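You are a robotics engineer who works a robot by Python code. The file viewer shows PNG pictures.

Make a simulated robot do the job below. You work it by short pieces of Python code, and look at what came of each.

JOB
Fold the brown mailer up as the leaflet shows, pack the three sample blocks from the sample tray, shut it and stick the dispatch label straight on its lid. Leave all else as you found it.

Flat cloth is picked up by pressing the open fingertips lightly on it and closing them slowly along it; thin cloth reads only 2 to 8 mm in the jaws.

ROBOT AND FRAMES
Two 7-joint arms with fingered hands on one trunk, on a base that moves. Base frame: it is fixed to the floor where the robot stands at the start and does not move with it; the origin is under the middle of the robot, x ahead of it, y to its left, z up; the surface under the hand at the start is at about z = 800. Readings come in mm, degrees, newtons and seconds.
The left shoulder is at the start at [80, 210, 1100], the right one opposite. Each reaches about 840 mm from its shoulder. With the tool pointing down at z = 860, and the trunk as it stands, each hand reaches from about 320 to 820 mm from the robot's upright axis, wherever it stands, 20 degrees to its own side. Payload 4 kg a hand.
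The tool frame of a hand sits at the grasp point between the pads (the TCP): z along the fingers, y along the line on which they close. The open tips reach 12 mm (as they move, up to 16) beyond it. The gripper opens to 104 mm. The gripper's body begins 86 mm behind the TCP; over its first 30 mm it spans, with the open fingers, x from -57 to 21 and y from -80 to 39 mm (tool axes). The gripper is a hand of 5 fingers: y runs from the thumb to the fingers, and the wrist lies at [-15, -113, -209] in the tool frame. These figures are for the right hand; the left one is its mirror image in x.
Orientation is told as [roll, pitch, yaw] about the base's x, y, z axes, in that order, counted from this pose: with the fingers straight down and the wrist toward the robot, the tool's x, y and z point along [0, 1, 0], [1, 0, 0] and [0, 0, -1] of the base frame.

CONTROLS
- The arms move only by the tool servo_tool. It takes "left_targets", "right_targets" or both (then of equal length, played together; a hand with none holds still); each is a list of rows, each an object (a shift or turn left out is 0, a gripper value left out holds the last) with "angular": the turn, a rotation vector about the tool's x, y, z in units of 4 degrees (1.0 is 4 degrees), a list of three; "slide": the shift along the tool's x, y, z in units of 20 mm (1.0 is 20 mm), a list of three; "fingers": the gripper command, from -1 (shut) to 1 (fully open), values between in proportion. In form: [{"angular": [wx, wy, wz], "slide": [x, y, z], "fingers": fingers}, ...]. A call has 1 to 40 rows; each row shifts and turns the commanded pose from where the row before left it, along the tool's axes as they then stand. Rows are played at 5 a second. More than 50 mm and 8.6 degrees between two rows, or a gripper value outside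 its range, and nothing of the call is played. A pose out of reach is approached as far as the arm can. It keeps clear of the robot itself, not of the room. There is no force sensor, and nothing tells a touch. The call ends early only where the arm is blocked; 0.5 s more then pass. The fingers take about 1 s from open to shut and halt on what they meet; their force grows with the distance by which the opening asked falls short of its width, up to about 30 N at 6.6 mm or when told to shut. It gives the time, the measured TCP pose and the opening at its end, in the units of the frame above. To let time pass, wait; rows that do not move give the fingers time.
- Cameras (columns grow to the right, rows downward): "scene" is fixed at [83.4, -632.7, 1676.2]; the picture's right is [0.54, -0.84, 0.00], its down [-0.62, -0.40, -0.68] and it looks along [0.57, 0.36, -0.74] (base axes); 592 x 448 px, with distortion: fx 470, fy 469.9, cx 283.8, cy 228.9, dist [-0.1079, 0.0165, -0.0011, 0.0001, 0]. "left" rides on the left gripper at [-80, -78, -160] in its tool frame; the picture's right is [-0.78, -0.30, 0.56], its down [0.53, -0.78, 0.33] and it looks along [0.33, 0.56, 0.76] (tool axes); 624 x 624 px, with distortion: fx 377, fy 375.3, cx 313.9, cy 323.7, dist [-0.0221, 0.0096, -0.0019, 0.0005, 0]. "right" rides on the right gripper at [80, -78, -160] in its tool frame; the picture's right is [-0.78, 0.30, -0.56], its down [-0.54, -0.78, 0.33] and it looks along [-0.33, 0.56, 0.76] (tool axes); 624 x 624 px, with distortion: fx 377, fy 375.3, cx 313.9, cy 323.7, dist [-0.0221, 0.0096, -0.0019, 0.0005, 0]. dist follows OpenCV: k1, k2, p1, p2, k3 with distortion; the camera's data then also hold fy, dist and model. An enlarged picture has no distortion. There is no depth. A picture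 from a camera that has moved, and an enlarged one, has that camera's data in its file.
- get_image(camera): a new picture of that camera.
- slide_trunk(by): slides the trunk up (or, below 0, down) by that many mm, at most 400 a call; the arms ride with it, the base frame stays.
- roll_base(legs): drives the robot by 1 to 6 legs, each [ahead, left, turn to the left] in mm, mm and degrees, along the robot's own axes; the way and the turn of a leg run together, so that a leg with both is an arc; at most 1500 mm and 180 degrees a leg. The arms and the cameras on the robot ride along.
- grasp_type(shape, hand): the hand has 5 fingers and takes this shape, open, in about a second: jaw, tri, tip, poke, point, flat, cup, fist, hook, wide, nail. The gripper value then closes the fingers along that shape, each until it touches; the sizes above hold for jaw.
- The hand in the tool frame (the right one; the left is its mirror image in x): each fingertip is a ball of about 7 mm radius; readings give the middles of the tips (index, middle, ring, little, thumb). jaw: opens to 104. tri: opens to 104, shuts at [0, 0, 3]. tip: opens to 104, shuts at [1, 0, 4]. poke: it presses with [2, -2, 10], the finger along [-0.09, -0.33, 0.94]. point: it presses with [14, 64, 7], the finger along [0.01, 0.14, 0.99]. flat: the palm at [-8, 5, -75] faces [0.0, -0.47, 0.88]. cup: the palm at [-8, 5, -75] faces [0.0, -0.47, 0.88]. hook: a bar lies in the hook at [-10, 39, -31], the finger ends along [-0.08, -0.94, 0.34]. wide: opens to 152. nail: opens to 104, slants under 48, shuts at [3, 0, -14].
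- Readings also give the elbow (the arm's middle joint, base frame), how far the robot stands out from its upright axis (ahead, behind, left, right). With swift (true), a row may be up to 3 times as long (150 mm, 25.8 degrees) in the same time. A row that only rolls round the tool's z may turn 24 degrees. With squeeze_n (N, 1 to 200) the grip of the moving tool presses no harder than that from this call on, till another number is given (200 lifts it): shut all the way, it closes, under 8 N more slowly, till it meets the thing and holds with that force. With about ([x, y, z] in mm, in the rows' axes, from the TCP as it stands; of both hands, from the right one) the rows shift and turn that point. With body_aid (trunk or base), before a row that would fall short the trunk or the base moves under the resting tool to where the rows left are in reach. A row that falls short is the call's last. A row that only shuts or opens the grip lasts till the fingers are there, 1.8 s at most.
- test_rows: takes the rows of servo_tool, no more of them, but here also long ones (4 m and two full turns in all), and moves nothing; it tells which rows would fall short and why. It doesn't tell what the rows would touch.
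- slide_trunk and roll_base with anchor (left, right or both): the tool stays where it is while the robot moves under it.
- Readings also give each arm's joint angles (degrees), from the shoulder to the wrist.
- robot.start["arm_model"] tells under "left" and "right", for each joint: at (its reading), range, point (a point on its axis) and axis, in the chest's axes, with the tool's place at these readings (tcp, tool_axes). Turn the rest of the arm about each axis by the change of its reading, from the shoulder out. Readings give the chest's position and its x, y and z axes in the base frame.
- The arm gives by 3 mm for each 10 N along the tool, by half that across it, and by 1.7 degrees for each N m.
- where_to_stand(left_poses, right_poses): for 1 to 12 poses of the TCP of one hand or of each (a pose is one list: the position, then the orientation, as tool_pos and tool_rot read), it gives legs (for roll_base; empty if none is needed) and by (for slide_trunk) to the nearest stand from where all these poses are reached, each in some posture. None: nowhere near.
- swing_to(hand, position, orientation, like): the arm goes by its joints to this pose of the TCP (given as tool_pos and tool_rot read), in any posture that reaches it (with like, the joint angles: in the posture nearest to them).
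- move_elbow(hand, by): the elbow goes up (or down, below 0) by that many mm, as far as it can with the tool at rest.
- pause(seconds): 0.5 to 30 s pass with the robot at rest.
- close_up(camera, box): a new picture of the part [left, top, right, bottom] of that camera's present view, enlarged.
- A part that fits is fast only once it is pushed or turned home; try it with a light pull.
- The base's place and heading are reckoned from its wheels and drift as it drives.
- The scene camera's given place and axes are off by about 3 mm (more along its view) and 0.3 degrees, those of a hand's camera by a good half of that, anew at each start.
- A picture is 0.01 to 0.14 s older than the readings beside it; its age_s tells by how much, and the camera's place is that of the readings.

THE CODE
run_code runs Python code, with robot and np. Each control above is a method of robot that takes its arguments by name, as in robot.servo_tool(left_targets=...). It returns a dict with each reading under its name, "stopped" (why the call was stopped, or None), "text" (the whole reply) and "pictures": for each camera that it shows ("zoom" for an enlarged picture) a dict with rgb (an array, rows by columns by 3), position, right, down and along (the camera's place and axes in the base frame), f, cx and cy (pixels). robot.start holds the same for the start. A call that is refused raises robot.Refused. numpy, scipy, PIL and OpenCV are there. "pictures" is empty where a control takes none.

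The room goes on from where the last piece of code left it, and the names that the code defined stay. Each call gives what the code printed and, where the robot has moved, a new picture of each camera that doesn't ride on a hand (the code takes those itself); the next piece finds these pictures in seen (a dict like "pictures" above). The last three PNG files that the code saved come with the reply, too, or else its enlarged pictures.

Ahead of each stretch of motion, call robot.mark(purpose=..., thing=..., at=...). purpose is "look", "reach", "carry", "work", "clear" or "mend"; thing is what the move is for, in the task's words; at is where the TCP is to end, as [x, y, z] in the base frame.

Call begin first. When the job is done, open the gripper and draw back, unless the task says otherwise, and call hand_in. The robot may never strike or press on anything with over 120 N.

Request:
begin()

```text
The code runs in /workdir/runs/start0.
time: 0.0
left_tool_pos: [533.9, -95.1, 1095.6]
left_tool_rot: [0.0, 0.1, 0.0]
left_grip_width: 103.5
left_shape: jaw
left_fingertips: [[-6.2, 58.1, 3.4], [10.4, 59.3, 4.1], [27.4, 60.8, -0.3], [42.6, 57.1, -19.1], [-0.5, -58.6, 2.3]]
left_joint angles: [-38.3, 83.3, -3.9, 63.5, -20.9, -115.4, 25.4]
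left_elbow: [312.4, 29.2, 1046.5]
right_tool_pos: [375.0, -406.9, 1079.7]
right_tool_rot: [0.1, 0.0, 0.0]
right_grip_width: 103.9
right_shape: jaw
right_fingertips: [[6.2, 58.5, 3.6], [-10.4, 59.9, 3.7], [-28.0, 59.5, 0.3], [-43.7, 56.8, -18.5], [-0.4, -58.7, 2.0]]
right_joint angles: [77.9, 79.7, -29.5, 104.7, 79.5, -115.3, 12.5]
right_elbow: [133.8, -495.0, 1029.7]
trunk travel left (down, up): [-475.0, 365.0]
robot x, y, heading: [-1.0, -1.3, -0.2]
stands out: [609.0, 270.0, 299.0, 563.0]
chest position: [3.2, -1.4, 1100.9]
chest axes: [[1.0, 0.0, -0.0023], [0.0, 1.0, 0.0019], [0.0023, -0.0019, 1.0]]
at 0 s; pictures: scene
```

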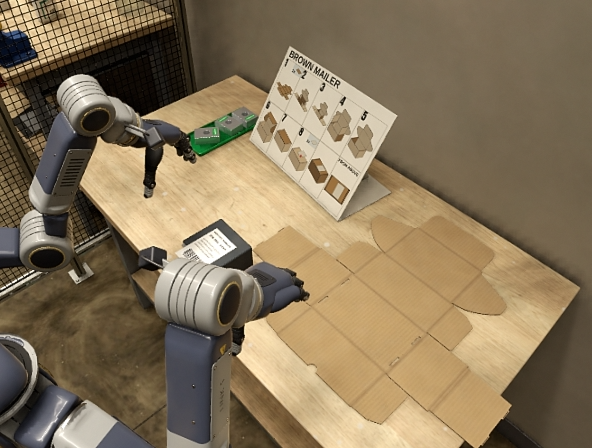

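```python
import numpy as np, cv2
from PIL import Image
print(robot.start.keys())
print(robot.start['arm_model'])
sc=robot.start['pictures']['scene']
print({k:v for k,v in sc.items() if k!='rgb'})
r=robot.close_up(camera='scene',box=[245,40,405,225])
print(r['text'])
Image.fromarray(r['pictures']['zoom']['rgb']).save('leaf.png')
print(r['pictures']['zoom']['rgb'].shape)
l=robot.get_image(camera='left'); Image.fromarray(l['pictures']['left']['rgb']).save('l.png')
r=robot.get_image(camera='right'); Image.fromarray(r['pictures']['right']['rgb']).save('r.png')
```

```text
dict_keys(['stopped', 'text', 'time', 'left_tool_pos', 'left_tool_rot', 'left_grip_width', 'left_shape', 'left_fingertips', 'left_joint angles', 'left_elbow', 'right_tool_pos', 'right_tool_rot', 'right_grip_width', 'right_shape', 'right_fingertips', 'right_joint angles', 'right_elbow', 'trunk travel left (down, up)', 'robot x, y, heading', 'stands out', 'chest position', 'chest axes', 'pictures', 'arm_model'])
{'left': {'at': [-38.28, 83.29, -3.91, 63.49, -20.87, -115.42, 25.43], 'range': [[-107.0, 107.0], [-66.0, 124.0], [-147.0, 147.0], [2.0, 147.0], [-164.0, 164.0], [-115.0, 115.0], [-172.0, 172.0]], 'point': [[77.3, 212.3, 69.9], [77.4, 212.1, -0.1], [147.6, 156.7, -10.4], [310.5, 30.0, -54.1], [334.4, 2.9, 37.0], [414.0, -75.8, 207.6], [456.3, -75.9, 151.9]], 'axis': [[-0.0023, 0.0019, 1.0], [-0.6195, -0.785, 0.0001], [-0.7799, 0.6155, 0.1139], [-0.6242, -0.7784, -0.0676], [-0.3902, 0.3855, -0.8362], [-0.3421, -0.9038, -0.2571], [-0.6046, 0.0023, 0.7965]], 'slides': [False, False, False, False, False, False, False], 'tcp': [528.2, -91.4, -1.2], 'tool_axes': [[0.0, 1.0, -0.0029], [1.0, 0.0, 0.0035], [0.0035, -0.0029, -1.0]]}, 'right': {'at': [77.88, 79.68, -29.47, 104.72, 79.53, -115.34, 12.55], 'range':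 [[-107.0, 107.0], [-66.0, 124.0], [-147.0, 147.0], [2.0, 147.0], [-164.0, 164.0], [-115.0, 115.0], [-172.0, 172.0]], 'point': [[77.3, -207.7, 70.7], [77.4, -207.9, 0.7], [96.1, -294.5, -15.2], [129.3, -495.6, -69.5], [165.1, -457.7, 13.5], [255.4, -417.1, 191.9], [297.8, -417.3, 136.3]], 'axis': [[0.0023, -0.0019, -1.0], [-0.9777, -0.2099, -0.0019], [0.207, -0.9623, -0.1767], [-0.8338, -0.268, 0.4826], [0.4423, 0.1986, 0.8746], [0.1732, -0.9757, 0.134], [0.606, -0.0017, -0.7955]], 'slides': [False, False, False, False, False, False, False], 'tcp': [369.9, -402.6, -16.7], 'tool_axes': [[-0.0004, 1.0, -0.0025], [1.0, 0.0004, 0.0052], [0.0052, -0.0025, -1.0]]}}
{'position': array([  83.4, -632.7, 1676.2]), 'right': array([ 0.5379, -0.843 ,  0.    ]), 'down': array([-0.6219, -0.3969, -0.6751]), 'along': array([ 0.5691,  0.3632, -0.7377]), 'f': 470.0, 'cx': 283.8, 'cy': 228.9, 'fy': 469.9, 'dist': array([-1.079e-01,  1.650e-02, -1.100e-03,  1.000e-04,  0.000e+00]), 'model': 'radial', 'age_s': 0.087}
2.38 times; it has an f, cx and cy of its own
(450, 592, 3)
at 0 s; pictures: leaf.png, l.png, r.png
```

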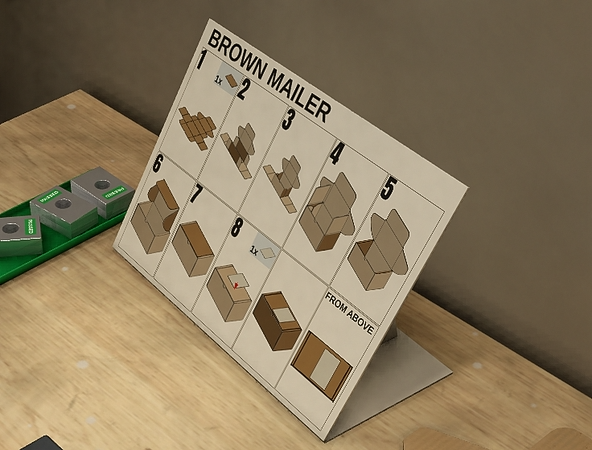

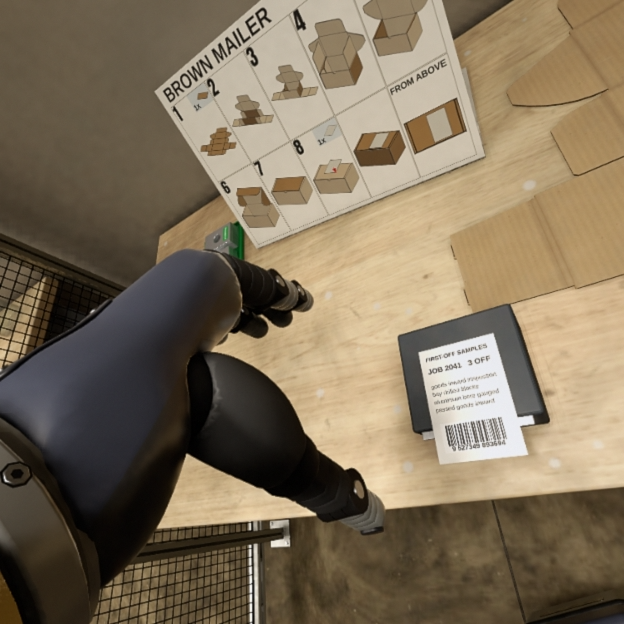

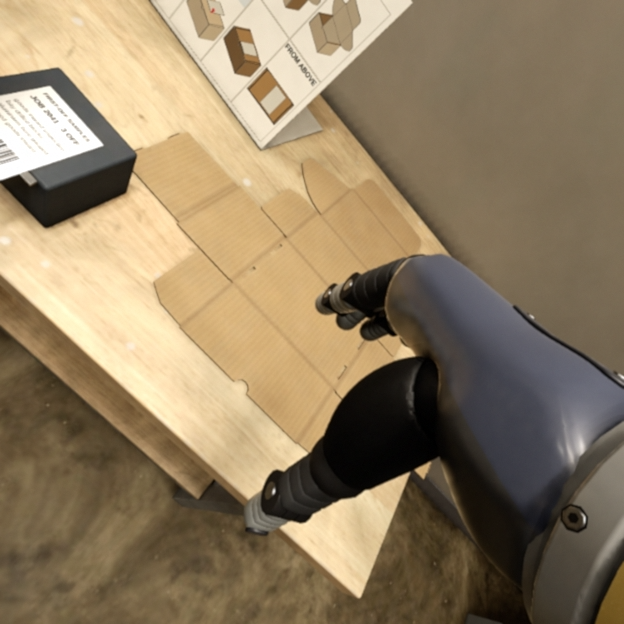

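```python
def zoom(cam,box,name=None):
    r=robot.close_up(camera=cam,box=box)
    p=r['pictures']['zoom']
    if name: Image.fromarray(p['rgb']).save(name)
    return p
p1=zoom('left',[170,60,300,190],'a.png')
p2=zoom('left',[260,0,440,120],'b.png')
p3=zoom('left',[225,110,375,250],'c.png')
print(p1['rgb'].shape)
```

```text
(624, 624, 3)
at 0 s; pictures: a.png, b.png, c.png
```

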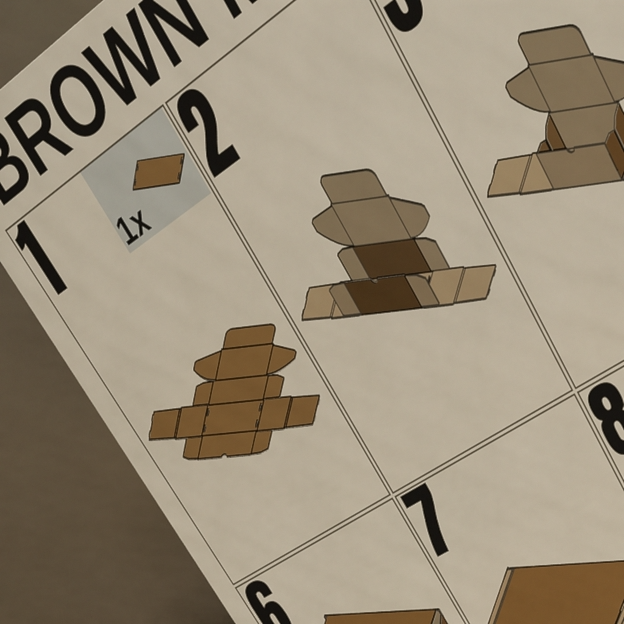

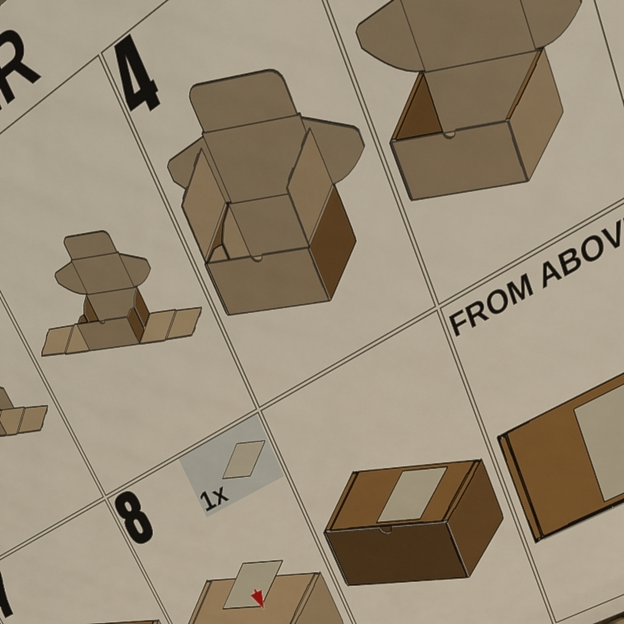

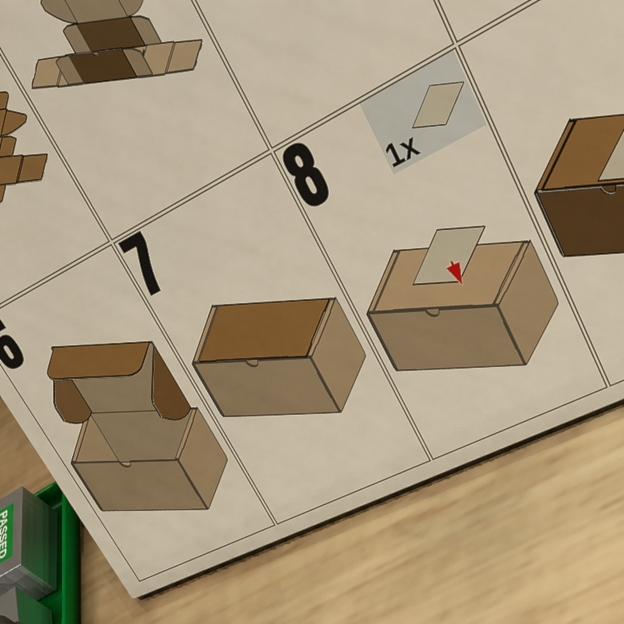

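```python
p1=zoom('left',[395,80,485,170],'a.png')
p2=zoom('left',[345,0,445,80],'b.png')
p3=zoom('left',[225,50,325,140],'c.png')
```

```text
at 0 s; pictures: a.png, b.png, c.png
```

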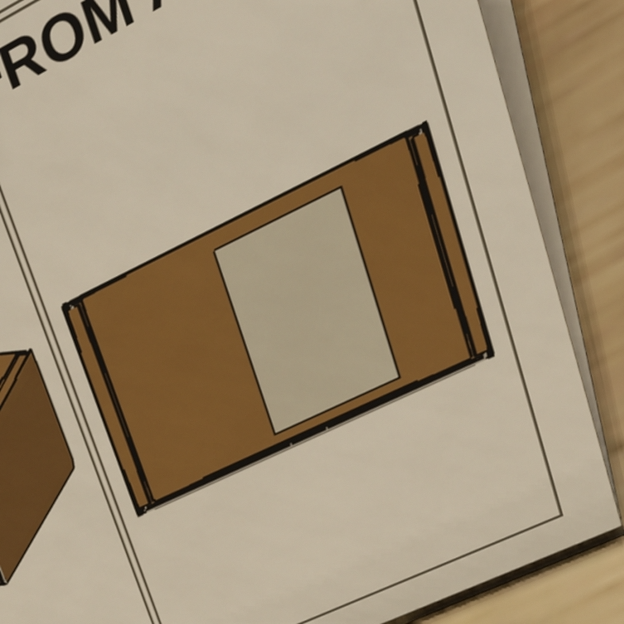

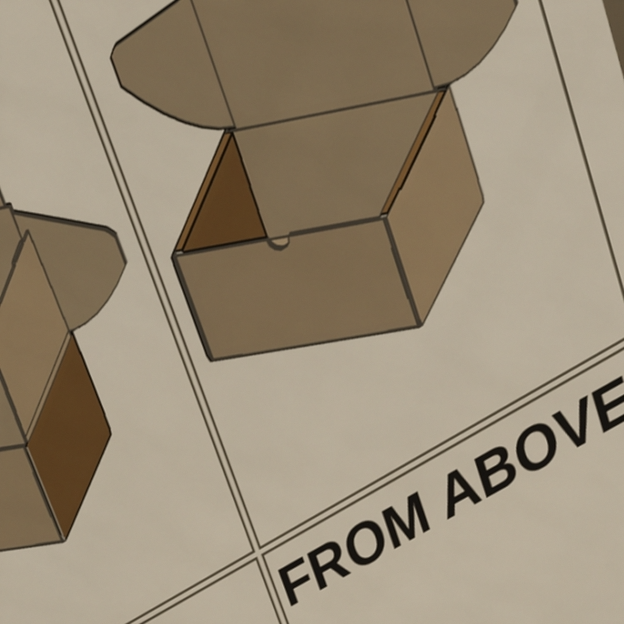

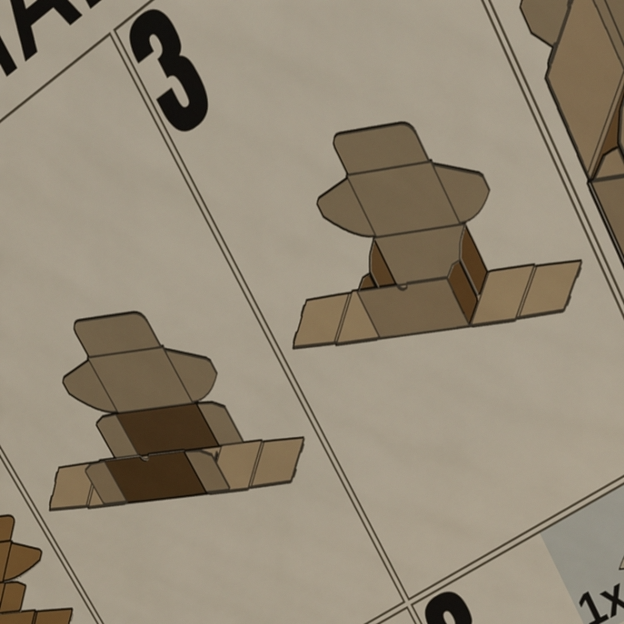

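```python
p1=zoom('scene',[230,200,530,448],'a.png')
p2=zoom('scene',[175,90,275,170],'b.png')
p3=zoom('left',[380,290,570,480],'c.png')
```

```text
at 0 s; pictures: a.png, b.png, c.png
```

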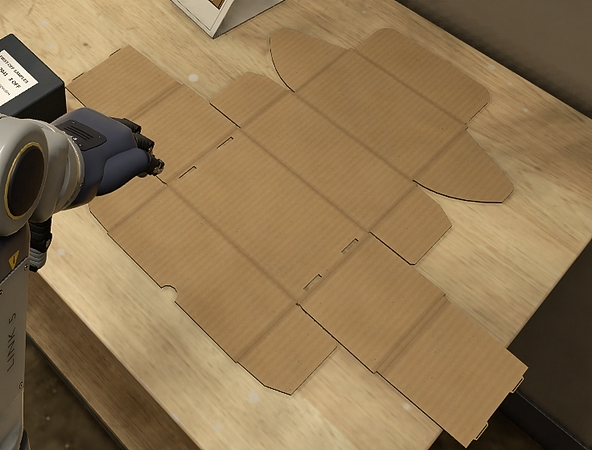

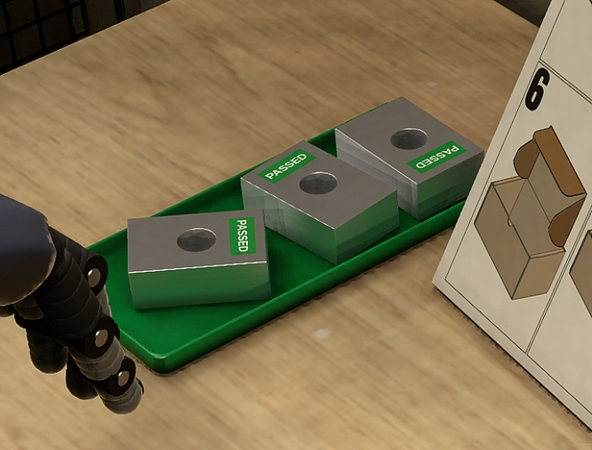

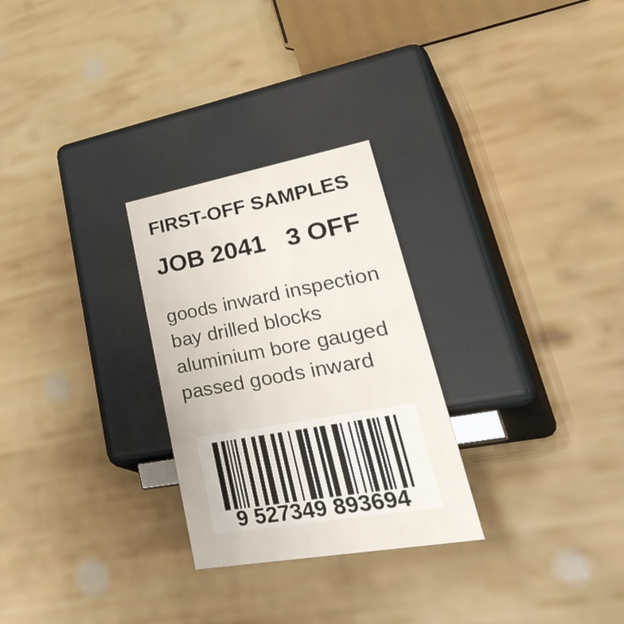

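```python
from scipy.spatial.transform import Rotation as Rot
def camR(p): return np.array([p['right'],p['down'],p['along']],float)
def Kd(p):
    K=np.array([[p['f'],0,p['cx']],[0,p.get('fy',p['f']),p['cy']],[0,0,1.]])
    d=np.array(p['dist'],float) if p.get('dist') is not None else np.zeros(5)
    return K,d
def proj(p,X):
    X=np.atleast_2d(np.array(X,float)); K,d=Kd(p)
    Xc=(X-np.array(p['position']))@camR(p).T
    uv,_=cv2.projectPoints(Xc,np.zeros(3),np.zeros(3),K,d)
    return uv.reshape(-1,2)
def ray(p,uv):
    K,d=Kd(p)
    n=cv2.undistortPoints(np.array(uv,float).reshape(-1,1,2),K,d).reshape(-1,2)
    v=np.c_[n,np.ones(len(n))]@camR(p)
    return v/np.linalg.norm(v,axis=1)[:,None]
def onz(p,uv,z):
    v=ray(p,uv); o=np.array(p['position'],float)
    return o+v*((z-o[2])/v[:,2])[:,None]
def tri(obs):
    A=np.zeros((3,3));b=np.zeros(3)
    for p,uv in obs:
        v=ray(p,uv)[0];M=np.eye(3)-np.outer(v,v);A+=M;b+=M@np.array(p['position'])
    X=np.linalg.solve(A,b)
    res=[np.linalg.norm(np.cross(X-np.array(p['position']),ray(p,uv)[0])) for p,uv in obs]
    return X.round(1),np.round(res,1)
def top(p,z,x0,x1,y0,y1,s=1.0,grid=50):
    xs=np.arange(x1,x0,-1/s); ys=np.arange(y1,y0,-1/s)
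    Y,X=np.meshgrid(ys,xs)
    P=np.c_[X.ravel(),Y.ravel(),np.full(X.size,z)]
    uv=proj(p,P).astype(np.float32)
    dep=(P-np.array(p['position']))@np.array(p['along'])
    uv[dep<20]=-10
    im=cv2.remap(p['rgb'],uv[:,0].reshape(X.shape),uv[:,1].reshape(X.shape),cv2.INTER_CUBIC)
    im=np.ascontiguousarray(im)
    if grid:
        for x in range(int(np.ceil(x0/grid))*grid,int(x1),grid):
            r=int((x1-x)*s); cv2.line(im,(0,r),(10,r),(255,0,0),1); cv2.putText(im,str(x),(12,r+4),0,0.35,(255,0,0),1)
            for y in range(int(np.ceil(y0/grid))*grid,int(y1),grid):
                cv2.circle(im,(int((y1-y)*s),r),1,(0,0,255),-1)
        for y in range(int(np.ceil(y0/grid))*grid,int(y1),grid):
            c=int((y1-y)*s); cv2.line(im,(c,0),(c,10),(255,0,0),1); cv2.putText(im,str(y),(c-14,22),0,0.35,(255,0,0),1)
    return im
def save(im,n): Image.fromarray(im).save(n)
def img(c): return robot.get_image(camera=c)['pictures'][c]
S0=img('scene');L0=img('left');R0=img('right')
save(top(S0,800,250,1050,-850,450,0.9),'a.png')
save(top(L0,800,250,1050,-850,450,0.9),'b.png')
save(top(R0,800,250,1050,-850,450,0.9),'c.png')
print({k:v for k,v in p1.items() if k!='rgb'})
```

```text
{'position': array([  83.4, -632.7, 1676.2]), 'right': array([ 0.5379, -0.843 ,  0.    ]), 'down': array([-0.6219, -0.3969, -0.6751]), 'along': array([ 0.5691,  0.3632, -0.7377]), 'f': 808.0, 'cx': 119.4, 'cy': 50.9, 'age_s': 0.087}
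at 0 s; pictures: a.png, b.png, c.png
```

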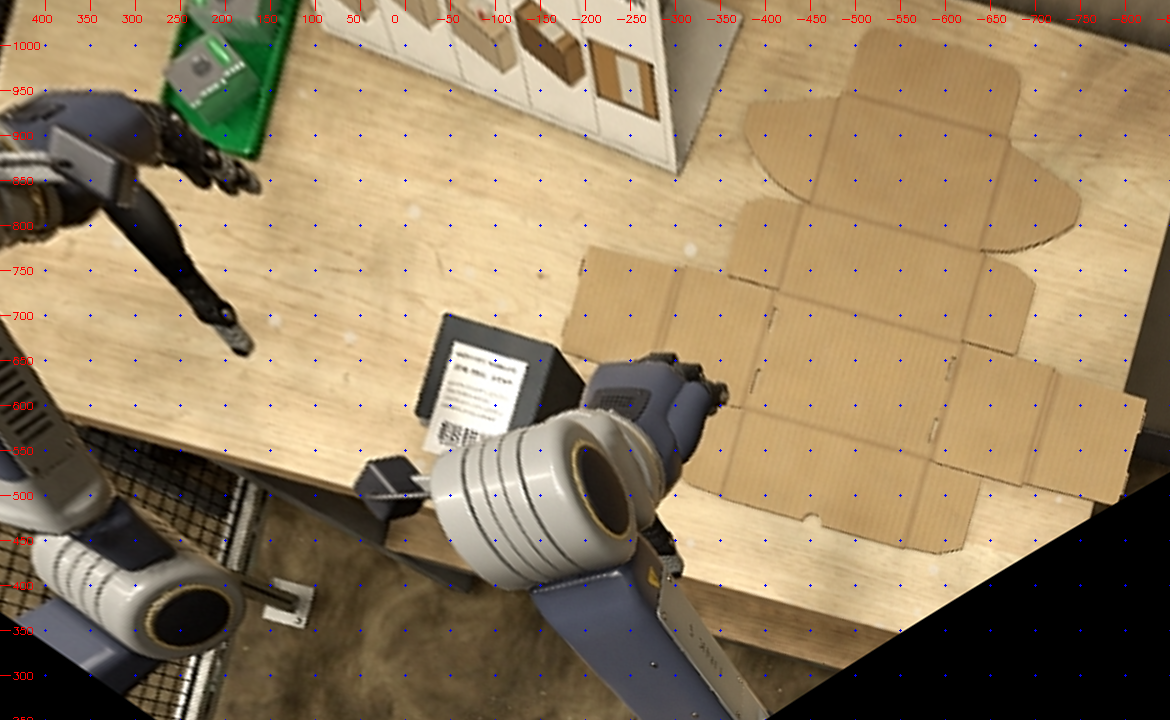

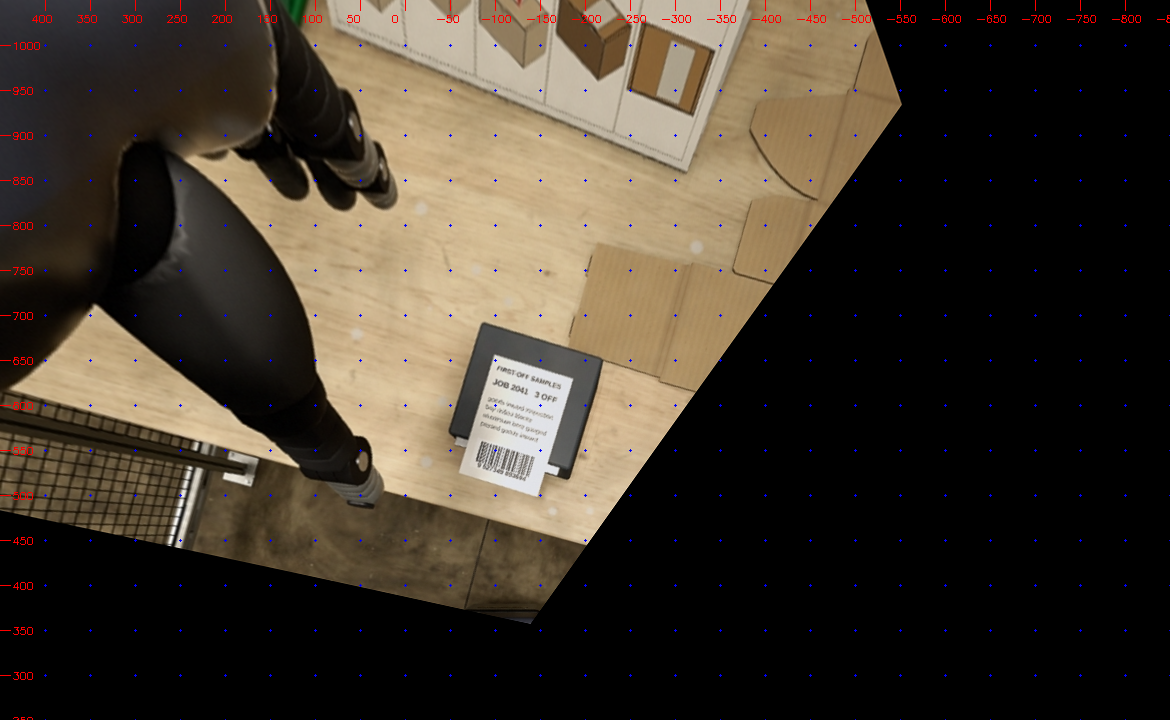

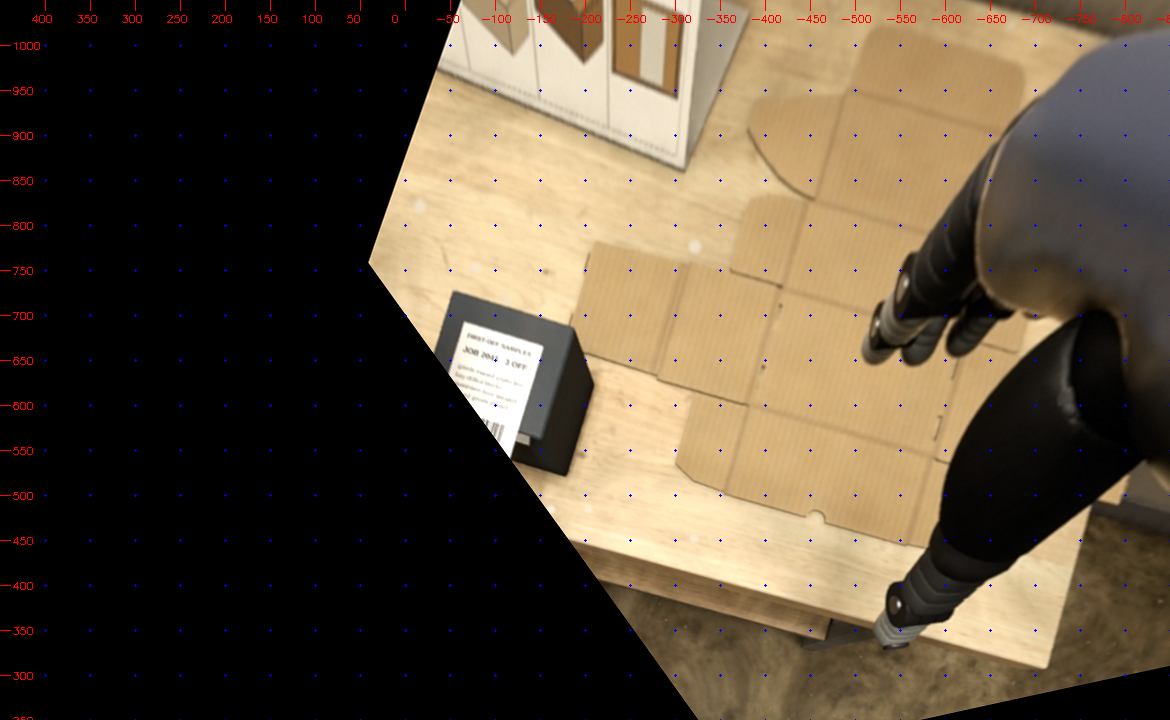

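```python
def sample(p,P,shape):
    uv=proj(p,P).astype(np.float32)
    dep=(P-np.array(p['position']))@np.array(p['along'])
    h,w=p['rgb'].shape[:2]
    ok=(dep>20)&(uv[:,0]>1)&(uv[:,0]<w-2)&(uv[:,1]>1)&(uv[:,1]<h-2)
    im=cv2.remap(p['rgb'],uv[:,0].reshape(shape),uv[:,1].reshape(shape),cv2.INTER_LINEAR)
    return im,ok.reshape(shape)
def rect(ps,O,ang,z,u0,u1,v0,v1,s=1.5,grid=50):
    a=np.radians(ang);U=np.array([np.cos(a),np.sin(a),0]);V=np.array([-np.sin(a),np.cos(a),0])
    us=np.arange(u1,u0,-1/s);vs=np.arange(v1,v0,-1/s)
    VV,UU=np.meshgrid(vs,us)
    P=np.array([O[0],O[1],z])+UU.reshape(-1,1)*U+VV.reshape(-1,1)*V
    out=np.zeros(UU.shape+(3,),np.uint8)
    for p in ps:
        im,ok=sample(p,P,UU.shape); out[ok]=im[ok]
    if grid:
        for x in range(int(np.ceil(u0/grid))*grid,int(u1),grid):
            r=int(round((u1-x)*s)); cv2.line(out,(0,r),(10,r),(255,0,0),1); cv2.putText(out,str(x),(12,r+4),0,0.35,(255,0,0),1)
            for y in range(int(np.ceil(v0/grid))*grid,int(v1),grid):
                cv2.circle(out,(int(round((v1-y)*s)),r),1,(0,0,255),-1)
        for y in range(int(np.ceil(v0/grid))*grid,int(v1),grid):
            c=int(round((v1-y)*s)); cv2.line(out,(c,0),(c,10),(255,0,0),1); cv2.putText(out,str(y),(c-14,22),0,0.35,(255,0,0),1)
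    return out
def tiles(cam,box,nx,ny):
    l,t,r,b=box;w=(r-l)/nx;h=(b-t)/ny;out=[]
    H,W=(448,592) if cam=='scene' else (624,624)
    for i in range(nx):
        for j in range(ny):
            out.append(zoom(cam,[max(0,l+i*w-5),max(0,t+j*h-5),min(W,l+(i+1)*w+5),min(H,t+(j+1)*h+5)]))
    return out
ST=tiles('scene',[240,205,520,448],3,3)
RT=tiles('right',[120,120,440,460],2,2)
save(rect([S0]+ST,[635,-500],-16,803,-200,400,-360,360,1.6),'a.png')
save(rect([R0]+RT,[635,-500],-16,803,-200,400,-360,360,1.6),'b.png')
```

```text
at 0 s; pictures: a.png, b.png
```

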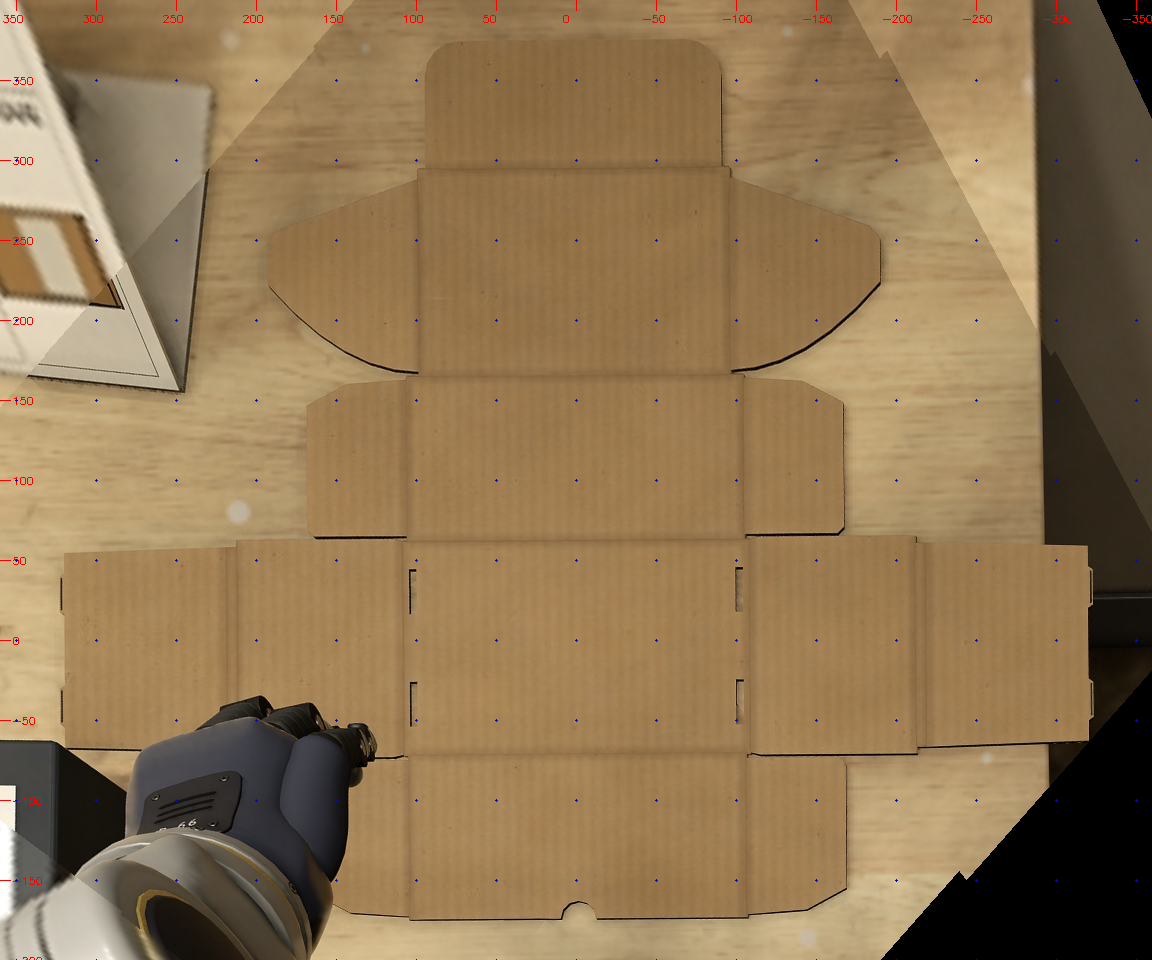

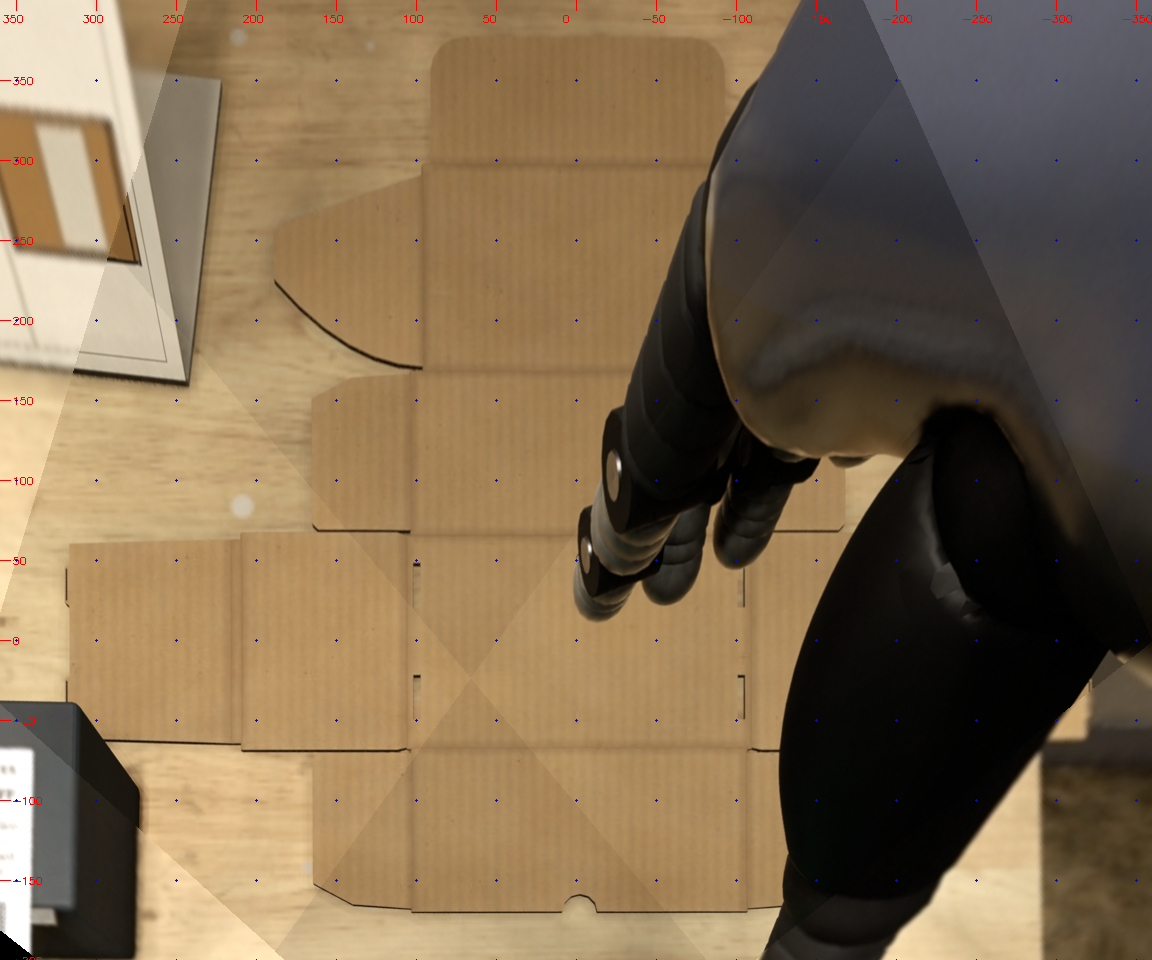

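```python
p1=zoom('right',[140,260,244,364],'a.png')
p2=zoom('right',[270,145,374,249],'b.png')
p3=zoom('scene',[420,373,519,448],'c.png')
```

```text
at 0 s; pictures: a.png, b.png, c.png
```

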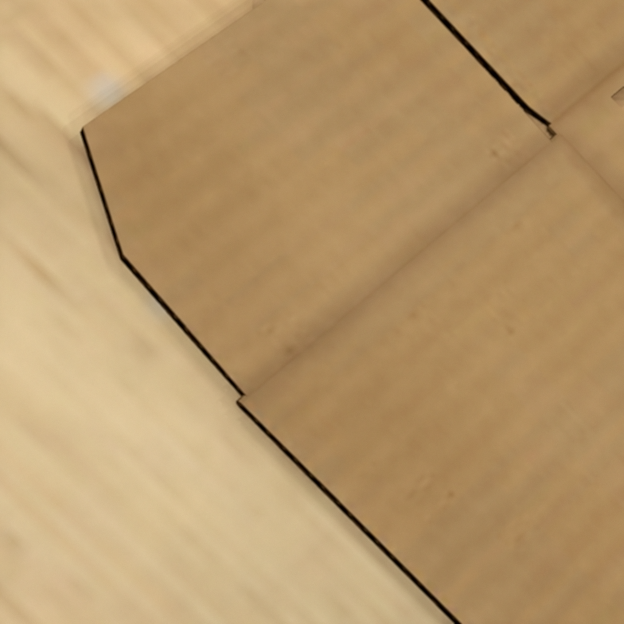

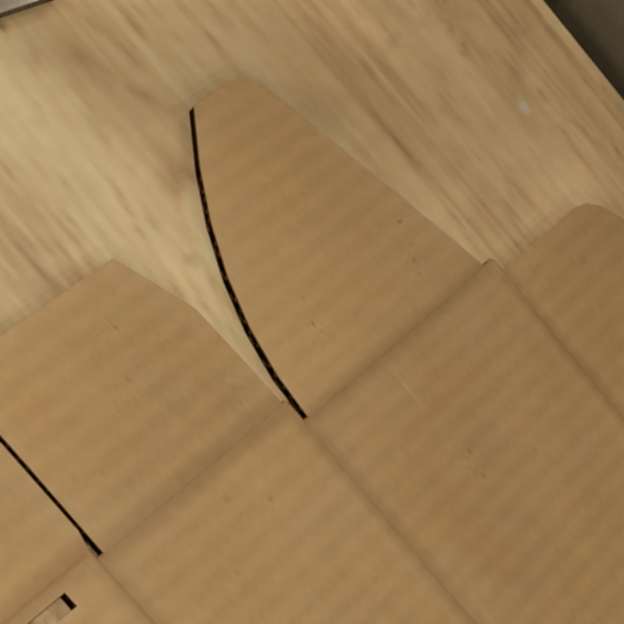

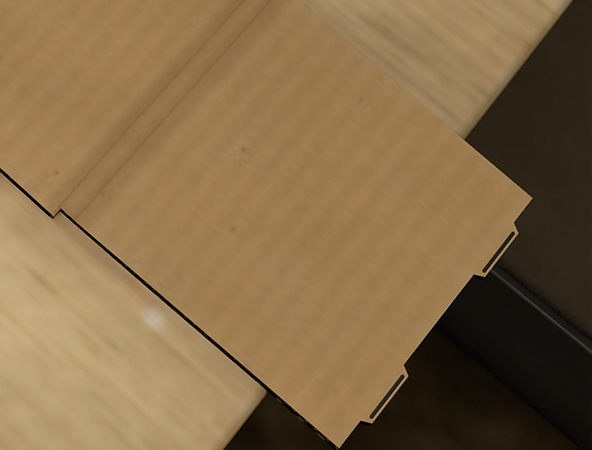

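```python
O=np.array([634.,-502.,800.]);ANG=-16.0
def Rz(a): return Rot.from_euler('z',a,degrees=True).as_matrix()
def toW(X): return (np.array(X,float)-O)@Rz(ANG)
def toB(W): return np.array(W,float)@Rz(ANG).T+O
save(rect([S0],O,ANG,800,-400,520,-400,1100,0.75,100),'a.png')
# dispenser / label corners
pl=zoom('left',[380,290,570,480]); pr=zoom('right',[0,55,180,235],'b.png'); ps=zoom('scene',[165,205,264,280],'c.png')
```

```text
at 0 s; pictures: a.png, b.png, c.png
```

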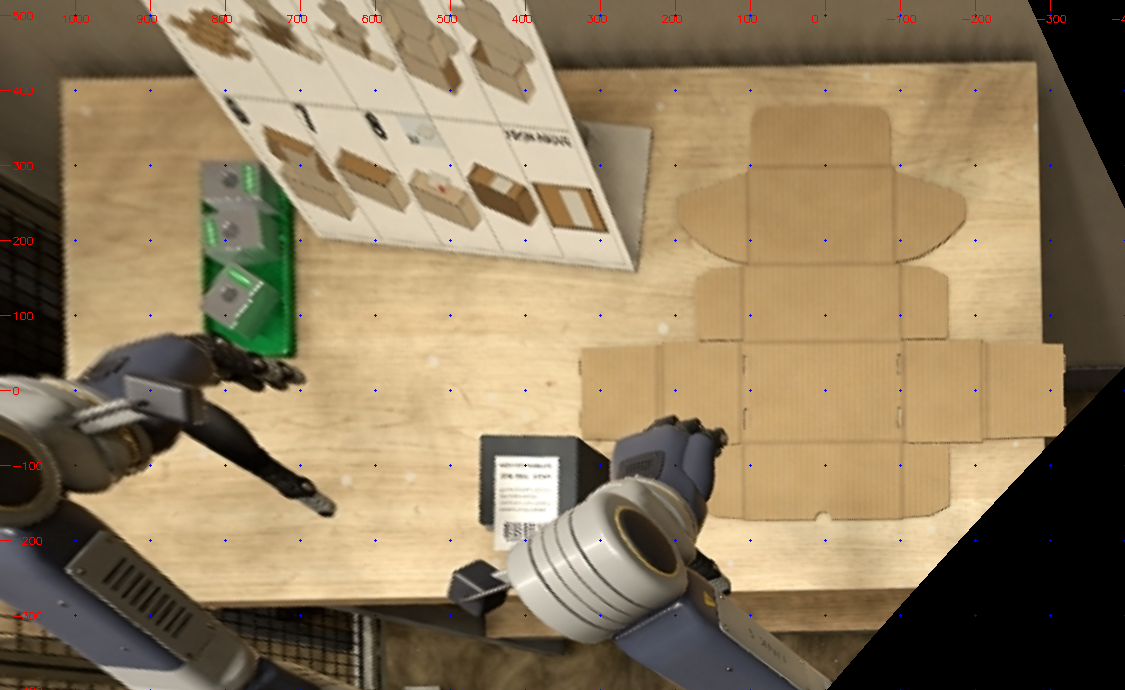

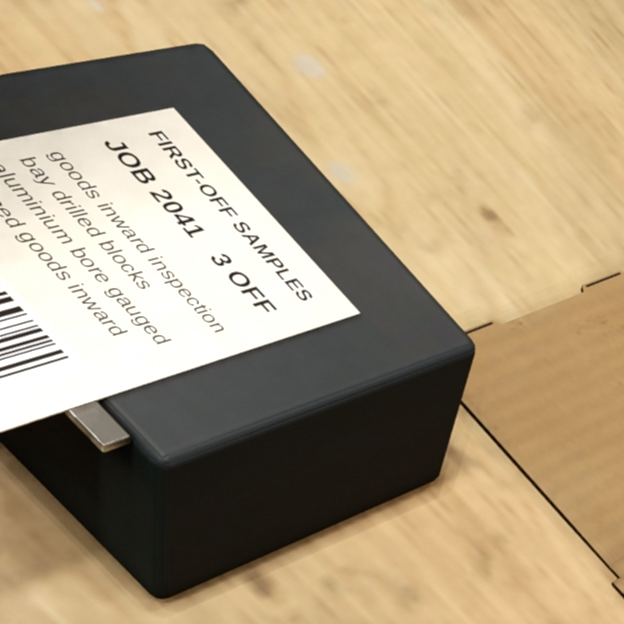

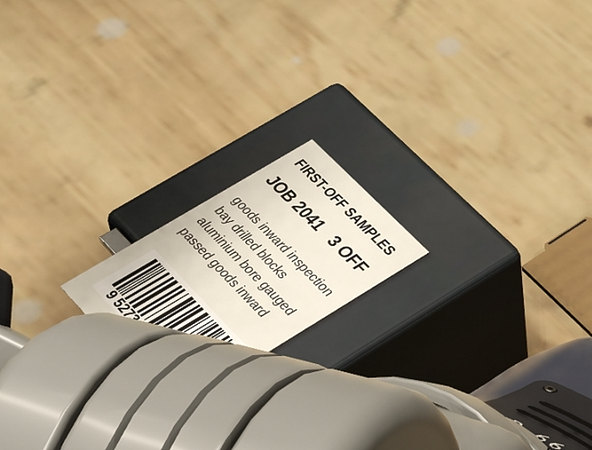

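```python
def show(n,obs):
    X,res=tri(obs); print(n,X,toW(X).round(1),res); return X
a=show('label FL',[(pl,(125.5,202.5)),(pr,(173,108))])
b=show('label FR',[(pl,(369,140.5)),(pr,(360,313))])
show('label FL s',[(pl,(125.5,202.5)),(ps,(311,139))])
show('label NL s',[(pl,(195.5,569.5)),(ps,(61,286))])
for n,uv in [('NL',(195.5,569.5)),('NR',(484.5,539))]: print(n,toW(onz(pl,uv,(a[2]+b[2])/2)).round(1))
show('disp FR top',[(pl,(420,45)),(pr,(473,345))])
show('disp FL top',[(pl,(59,149)),(pr,(205,44))])
show('disp NR bottom',[(pl,(554,434)),(pr,(162,597))])
show('leaf top left',[(L0,(155,90)),(S0,(290,46))])
show('leaf top right',[(R0,(411,2)),(S0,(398,116))])
show('leaf bot right',[(L0,(484,157)),(R0,(261,149))])
AM=robot.start['arm_model']
R00=np.array([[0,1,0],[1,0,0],[0,0,-1.]]).T
def rpy2R(r): return Rot.from_euler('xyz',r,degrees=True).as_matrix()@R00
def R2rpy(R): return Rot.from_matrix(R@R00.T).as_euler('xyz',degrees=True)
def fk(h,q):
    m=AM[h];R=np.eye(3);t=np.zeros(3);pts=[];ax=[]
    for i in range(7):
        a=np.array(m['axis'][i]);a=a/np.linalg.norm(a);p=np.array(m['point'][i])
        pts.append(R@p+t);ax.append(R@a)
        Ri=Rot.from_rotvec(a*np.radians(q[i]-m['at'][i])).as_matrix()
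        t=R@(p-Ri@p)+t;R=R@Ri
    return R@np.array(m['tcp'])+t,R@np.array(m['tool_axes']).T,np.array(pts),np.array(ax)
for h in AM:
    p,R,pts,ax=fk(h,AM[h]['at']);print(h,(pts-p)@R, ax[-1]@R)
print(robot.where_to_stand(left_poses=[list(toB([0,60,5]))+[0,0,-76],list(toB([0,330,5]))+[0,0,-106]],right_poses=[list(toB([-170,-50,5]))+[0,0,-16],list(toB([230,-200,5]))+[0,0,44]]))
```

```text
label FL [ 621.2 -113.2  879.3] [-119.5  370.2   79.3] [0.4 0.4]
label FR [ 598.9 -185.2  879.4] [-121.1  294.9   79.4] [0.4 0.4]
label FL s [ 615.7 -113.   885.4] [-124.8  368.9   85.4] [2.6 2.6]
label NL s [510.7 -77.9 879. ] [-235.4  373.7   79. ] [2.8 2.8]
NL [[-232.9  372.3   79.3]]
NR [[-234.1  297.1   79.3]]
disp FR top [ 617.2 -212.1  878. ] [-96.1 274.   78. ] [0. 0.]
disp FL top [ 651.6 -101.9  877.6] [-93.4 389.5  77.6] [0.7 0.7]
disp NR bottom [ 516.5 -181.6  809.1] [-201.3  275.6    9.1] [1.1 1.1]
leaf top left [1133.2   15.4 1073. ] [337.2 635.  273. ] [2.5 2.5]
leaf top right [ 990.1 -365.  1065.5] [304.5 229.8 265.5] [0.9 0.9]
leaf bot right [ 854.2 -309.8  805.9] [158.7 245.4   5.9] [0.8 0.8]
left [[ 303.49381 -450.65115  -73.55888]
 [ 303.49681 -450.79615   -3.55795]
 [ 248.12668 -380.6322     7.14841]
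 [ 121.55341 -217.88515   51.78599]
 [  94.18922 -193.6663   -39.15177]
 [  14.99448 -113.4692  -209.24494]
 [  15.05601  -71.36415 -153.3966 ]] [-9.85020341e-06 -6.01824678e-01 -7.98639262e-01]
right [[ 194.79854 -292.06756  -89.40877]
 [ 194.7735  -292.33164  -19.40775]
 [ 108.20577 -273.74896   -3.19401]
 [ -92.77176 -240.91176   51.78138]
 [ -55.09358 -204.665    -31.12721]
 [ -14.9757  -113.42108 -209.15915]
 [ -15.05366  -71.31028 -153.33817]] [4.63486295e-05 6.01844924e-01 7.98631835e-01]
{'stopped': None, 'text': 'legs: None\nby: None', 'legs': None, 'by': None, 'pictures': {}}
at 0 s; pictures: scene
```

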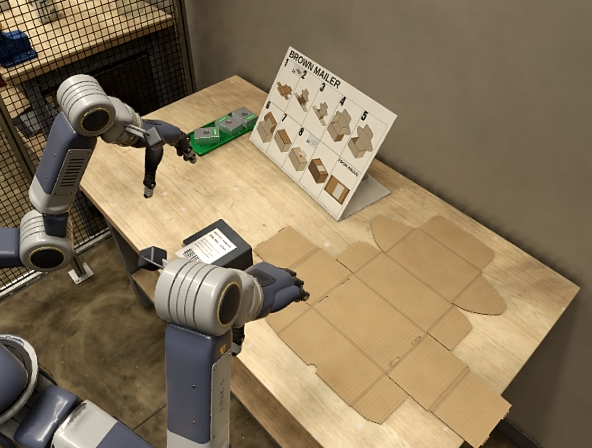

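```python
for u in (0,150,250,350):
    r=robot.where_to_stand(left_poses=[list(toB([u,100,10]))+[0,0,-16]],right_poses=[list(toB([u,-100,10]))+[0,0,-16]])
    print(u,r['text'])
    if r['legs']:
        x=np.zeros(2);th=0
        for a,l,t in r['legs']:
            x=x+Rz(th+t/2)[:2,:2]@np.array([a,l]);th+=t
        print(toW([x[0],x[1],0]).round(),th)
p=zoom('scene',[0,230,290,448],'a.png')
```

```text
0 legs: [[150.0, -225.0, 0.0]]
by: 0.0
[-542.  133. -800.] 0.0
150 legs: [[150.0, -375.0, 0.0], [0.0, 0.0, -15.0]]
by: 0.0
[-500.  -11. -800.] -15.0
250 legs: [[600.0, -1050.0, 0.0], [0.0, 0.0, 30.0]]
by: 0.0
[ 118. -536. -800.] 30.0
350 legs: [[600.0, -1050.0, 0.0], [0.0, 0.0, 30.0]]
by: 0.0
[ 118. -536. -800.] 30.0
at 0 s; pictures: scene, a.png
```

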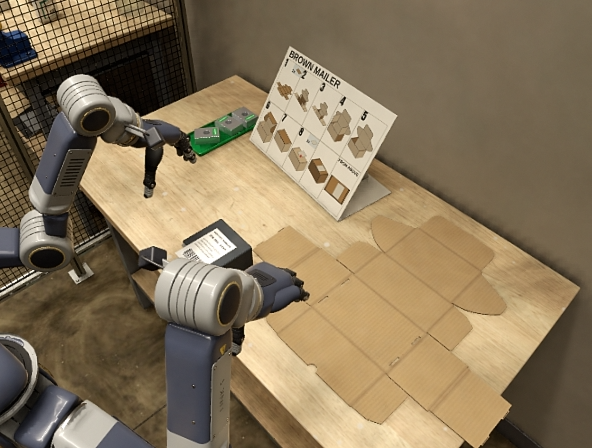

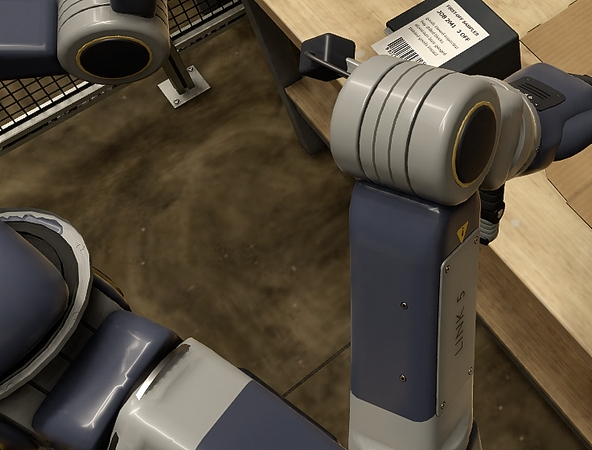

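```python
from scipy.optimize import least_squares
from scipy.spatial.transform import Slerp
def Rx(a): return Rot.from_euler('x',a,degrees=True).as_matrix()
def Ry(a): return Rot.from_euler('y',a,degrees=True).as_matrix()
def RW(yaw=0,pitch=0,tilt=0): return Rz(yaw)@Ry(-pitch)@Rx(tilt)@R00
def ik(h,p,R,q0,wq=0.02):
    lo,hi=np.array(AM[h]['range']).T
    q0=np.clip(q0,lo+0.5,hi-0.5)
    def f(q):
        P,Rr,pts,ax=fk(h,q)
        return np.r_[P-p,Rot.from_matrix(Rr@R.T).as_rotvec()*300,(q-q0)*wq]
    s=least_squares(f,q0,bounds=(lo,hi),max_nfev=60)
    return s.x,np.linalg.norm(s.fun[:6])
CH=np.array([-510,0,300.])
qn={'left':np.array([20,70,-20,90,20,-70,10.]),'right':np.array([20,70,-20,90,20,-70,10.])}
def chk(h,p,R,ch=None,q0=None):
    ch=CH if ch is None else ch
    q,e=ik(h,np.array(p,float)-ch,R,qn[h] if q0 is None else q0)
    print(h,p,'err %.1f'%e,q.round(),'elbow',(fk(h,q)[2][3]+ch).round());return q
for p,R in [([255,-145,8],RW(-20)),([255,-145,8],RW(0)),([200,-145,150],RW(0)),([50,-145,205],RW(0)),([-40,-145,175],RW(0,-15)),([-150,-50,8],RW(20)),([-150,-50,8],RW(0,15)),([-60,-50,100],RW(20)),([0,-300,8],RW(90)),([0,-100,210],RW(90)),([0,-60,60],RW(90))]:
    chk('right',p,R)
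for p,R in [([-40,20,10],RW(-90,0,30)),([-40,20,10],RW(-60,0,30)),([-40,20,10],RW(-30,30,0)),([0,90,10],RW(-90,25,0)),([0,300,8],RW(-90))]:
    chk('left',p,R)
```

```text
right [255, -145, 8] err 0.0 [ -5.  75. -30.  16.   6. -59.  39.] elbow [-148. -195.  205.]
right [255, -145, 8] err 0.0 [ -0.  72. -25.  21.  17. -55.  11.] elbow [-153. -215.  191.]
right [200, -145, 150] err 0.0 [  6.  73. -26.  51.  19. -84.  15.] elbow [-152. -245.  198.]
right [50, -145, 205] err 0.0 [  12.   65.  -27.   92.   21. -113.   24.] elbow [-175. -274.  160.]
right [-40, -145, 175] err 0.0 [  32.   76.  -53.  100.   59. -115.   49.] elbow [-195. -373.  219.]
right [-150, -50, 8] err 0.0 [  7.   5. -38. 128.  -4. -96.  11.] elbow [-423. -222.    1.]
right [-150, -50, 8] err 0.0 [ -7. -10. -40. 129. -40. -80.  36.] elbow [-497. -229.    8.]
right [-60, -50, 100] err 0.0 [  12.   42.  -40.  115.   21. -108.   23.] elbow [-250. -259.   68.]
right [0, -300, 8] err 0.0 [  36.   52.  -23.   60.   59. -114.  -90.] elbow [-255. -347.  102.]
right [0, -100, 210] err 0.0 [  16.   72.  -26.   72.   76. -115.  -46.] elbow [-166. -295.  193.]
right [0, -60, 60] err 0.0 [  13.   52.  -29.   75.   62. -103.  -56.] elbow [-216. -269.  102.]
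left [-40, 20, 10] err 0.0 [ 33.  32. -62. 106.  43. -74. -58.] elbow [-317.  308.   39.]
left [-40, 20, 10] err 0.0 [ 25.  31. -68. 111.  11. -78. -17.] elbow [-306.  291.   39.]
left [-40, 20, 10] err 0.0 [  9.  -3. -28. 115.  14. -47. -16.] elbow [-465.  215.    1.]
left [0, 90, 10] err 0.0 [  17.   39.  -15.   68.   73. -100.  -78.] elbow [-269.  268.   54.]
left [0, 300, 8] err 0.0 [  36.   52.  -23.   61.   59. -114.  -89.] elbow [-255.  350.  101.]
at 0 s; pictures: none, as the robot has not moved
```

```python
ST8=dict(robot.start)
def upd(r):
    global ST8
    ST8={**ST8,**r}
    if r.get('stopped'): print('STOPPED:',r['stopped'])
    return r
def pose(h):
    return toW(ST8[h+'_tool_pos']), Rz(-ANG)@rpy2R(ST8[h+'_tool_rot'])
tgt=toB([-505,0,0])[:2]; x,y,th=ST8['robot x, y, heading']
d=Rz(-(th+ANG)/2)[:2,:2]@(tgt-np.array([x,y])); dth=ANG-th
d=d/np.sinc(np.radians(dth)/2/np.pi)
print(tgt,d,dth)
robot.mark(purpose='reach',thing='brown mailer',at=toB([-130,-407,280]).tolist())
r=upd(robot.roll_base(legs=[[float(d[0]),float(d[1]),float(dth)]]))
print(r['text'])
S1=img('scene');L1=img('left');R1=img('right')
save(L1['rgb'],'l.png');save(R1['rgb'],'r.png')
```

```text
[ 148.56284355 -362.80313531] [ 199.63895131 -337.89267285] -15.8
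time: 3.0
left_tool_pos: [630.1, -596.3, 1096.3]
left_tool_rot: [0.2, 0.1, -16.4]
left_grip_width: 103.5
left_shape: jaw
left_fingertips: [[-6.2, 58.1, 3.4], [10.4, 59.3, 4.1], [27.4, 60.8, -0.3], [42.6, 57.1, -19.1], [-0.5, -58.6, 2.3]]
left_joint angles: [-38.3, 83.3, -3.9, 63.4, -20.9, -115.5, 25.4]
left_elbow: [453.3, -414.6, 1044.4]
right_tool_pos: [390.7, -849.9, 1079.0]
right_tool_rot: [0.1, 0.0, -16.5]
right_grip_width: 103.9
right_shape: jaw
right_fingertips: [[6.2, 58.5, 3.6], [-10.4, 59.9, 3.7], [-28.0, 59.5, 0.3], [-43.7, 56.8, -18.5], [-0.4, -58.7, 2.0]]
right_joint angles: [77.9, 79.7, -29.5, 104.7, 79.6, -115.4, 12.6]
right_elbow: [132.9, -867.1, 1030.2]
trunk travel left (down, up): [-475.0, 365.0]
robot x, y, heading: [147.2, -357.3, -16.3]
stands out: [609.0, 270.0, 299.0, 563.0]
chest position: [147.6, -356.8, 1100.8]
chest axes: [[0.9593, -0.2823, -0.0022], [0.2823, 0.9593, 0.0018], [0.0016, -0.0023, 1.0]]
at 3 s; pictures: scene, l.png, r.png
```

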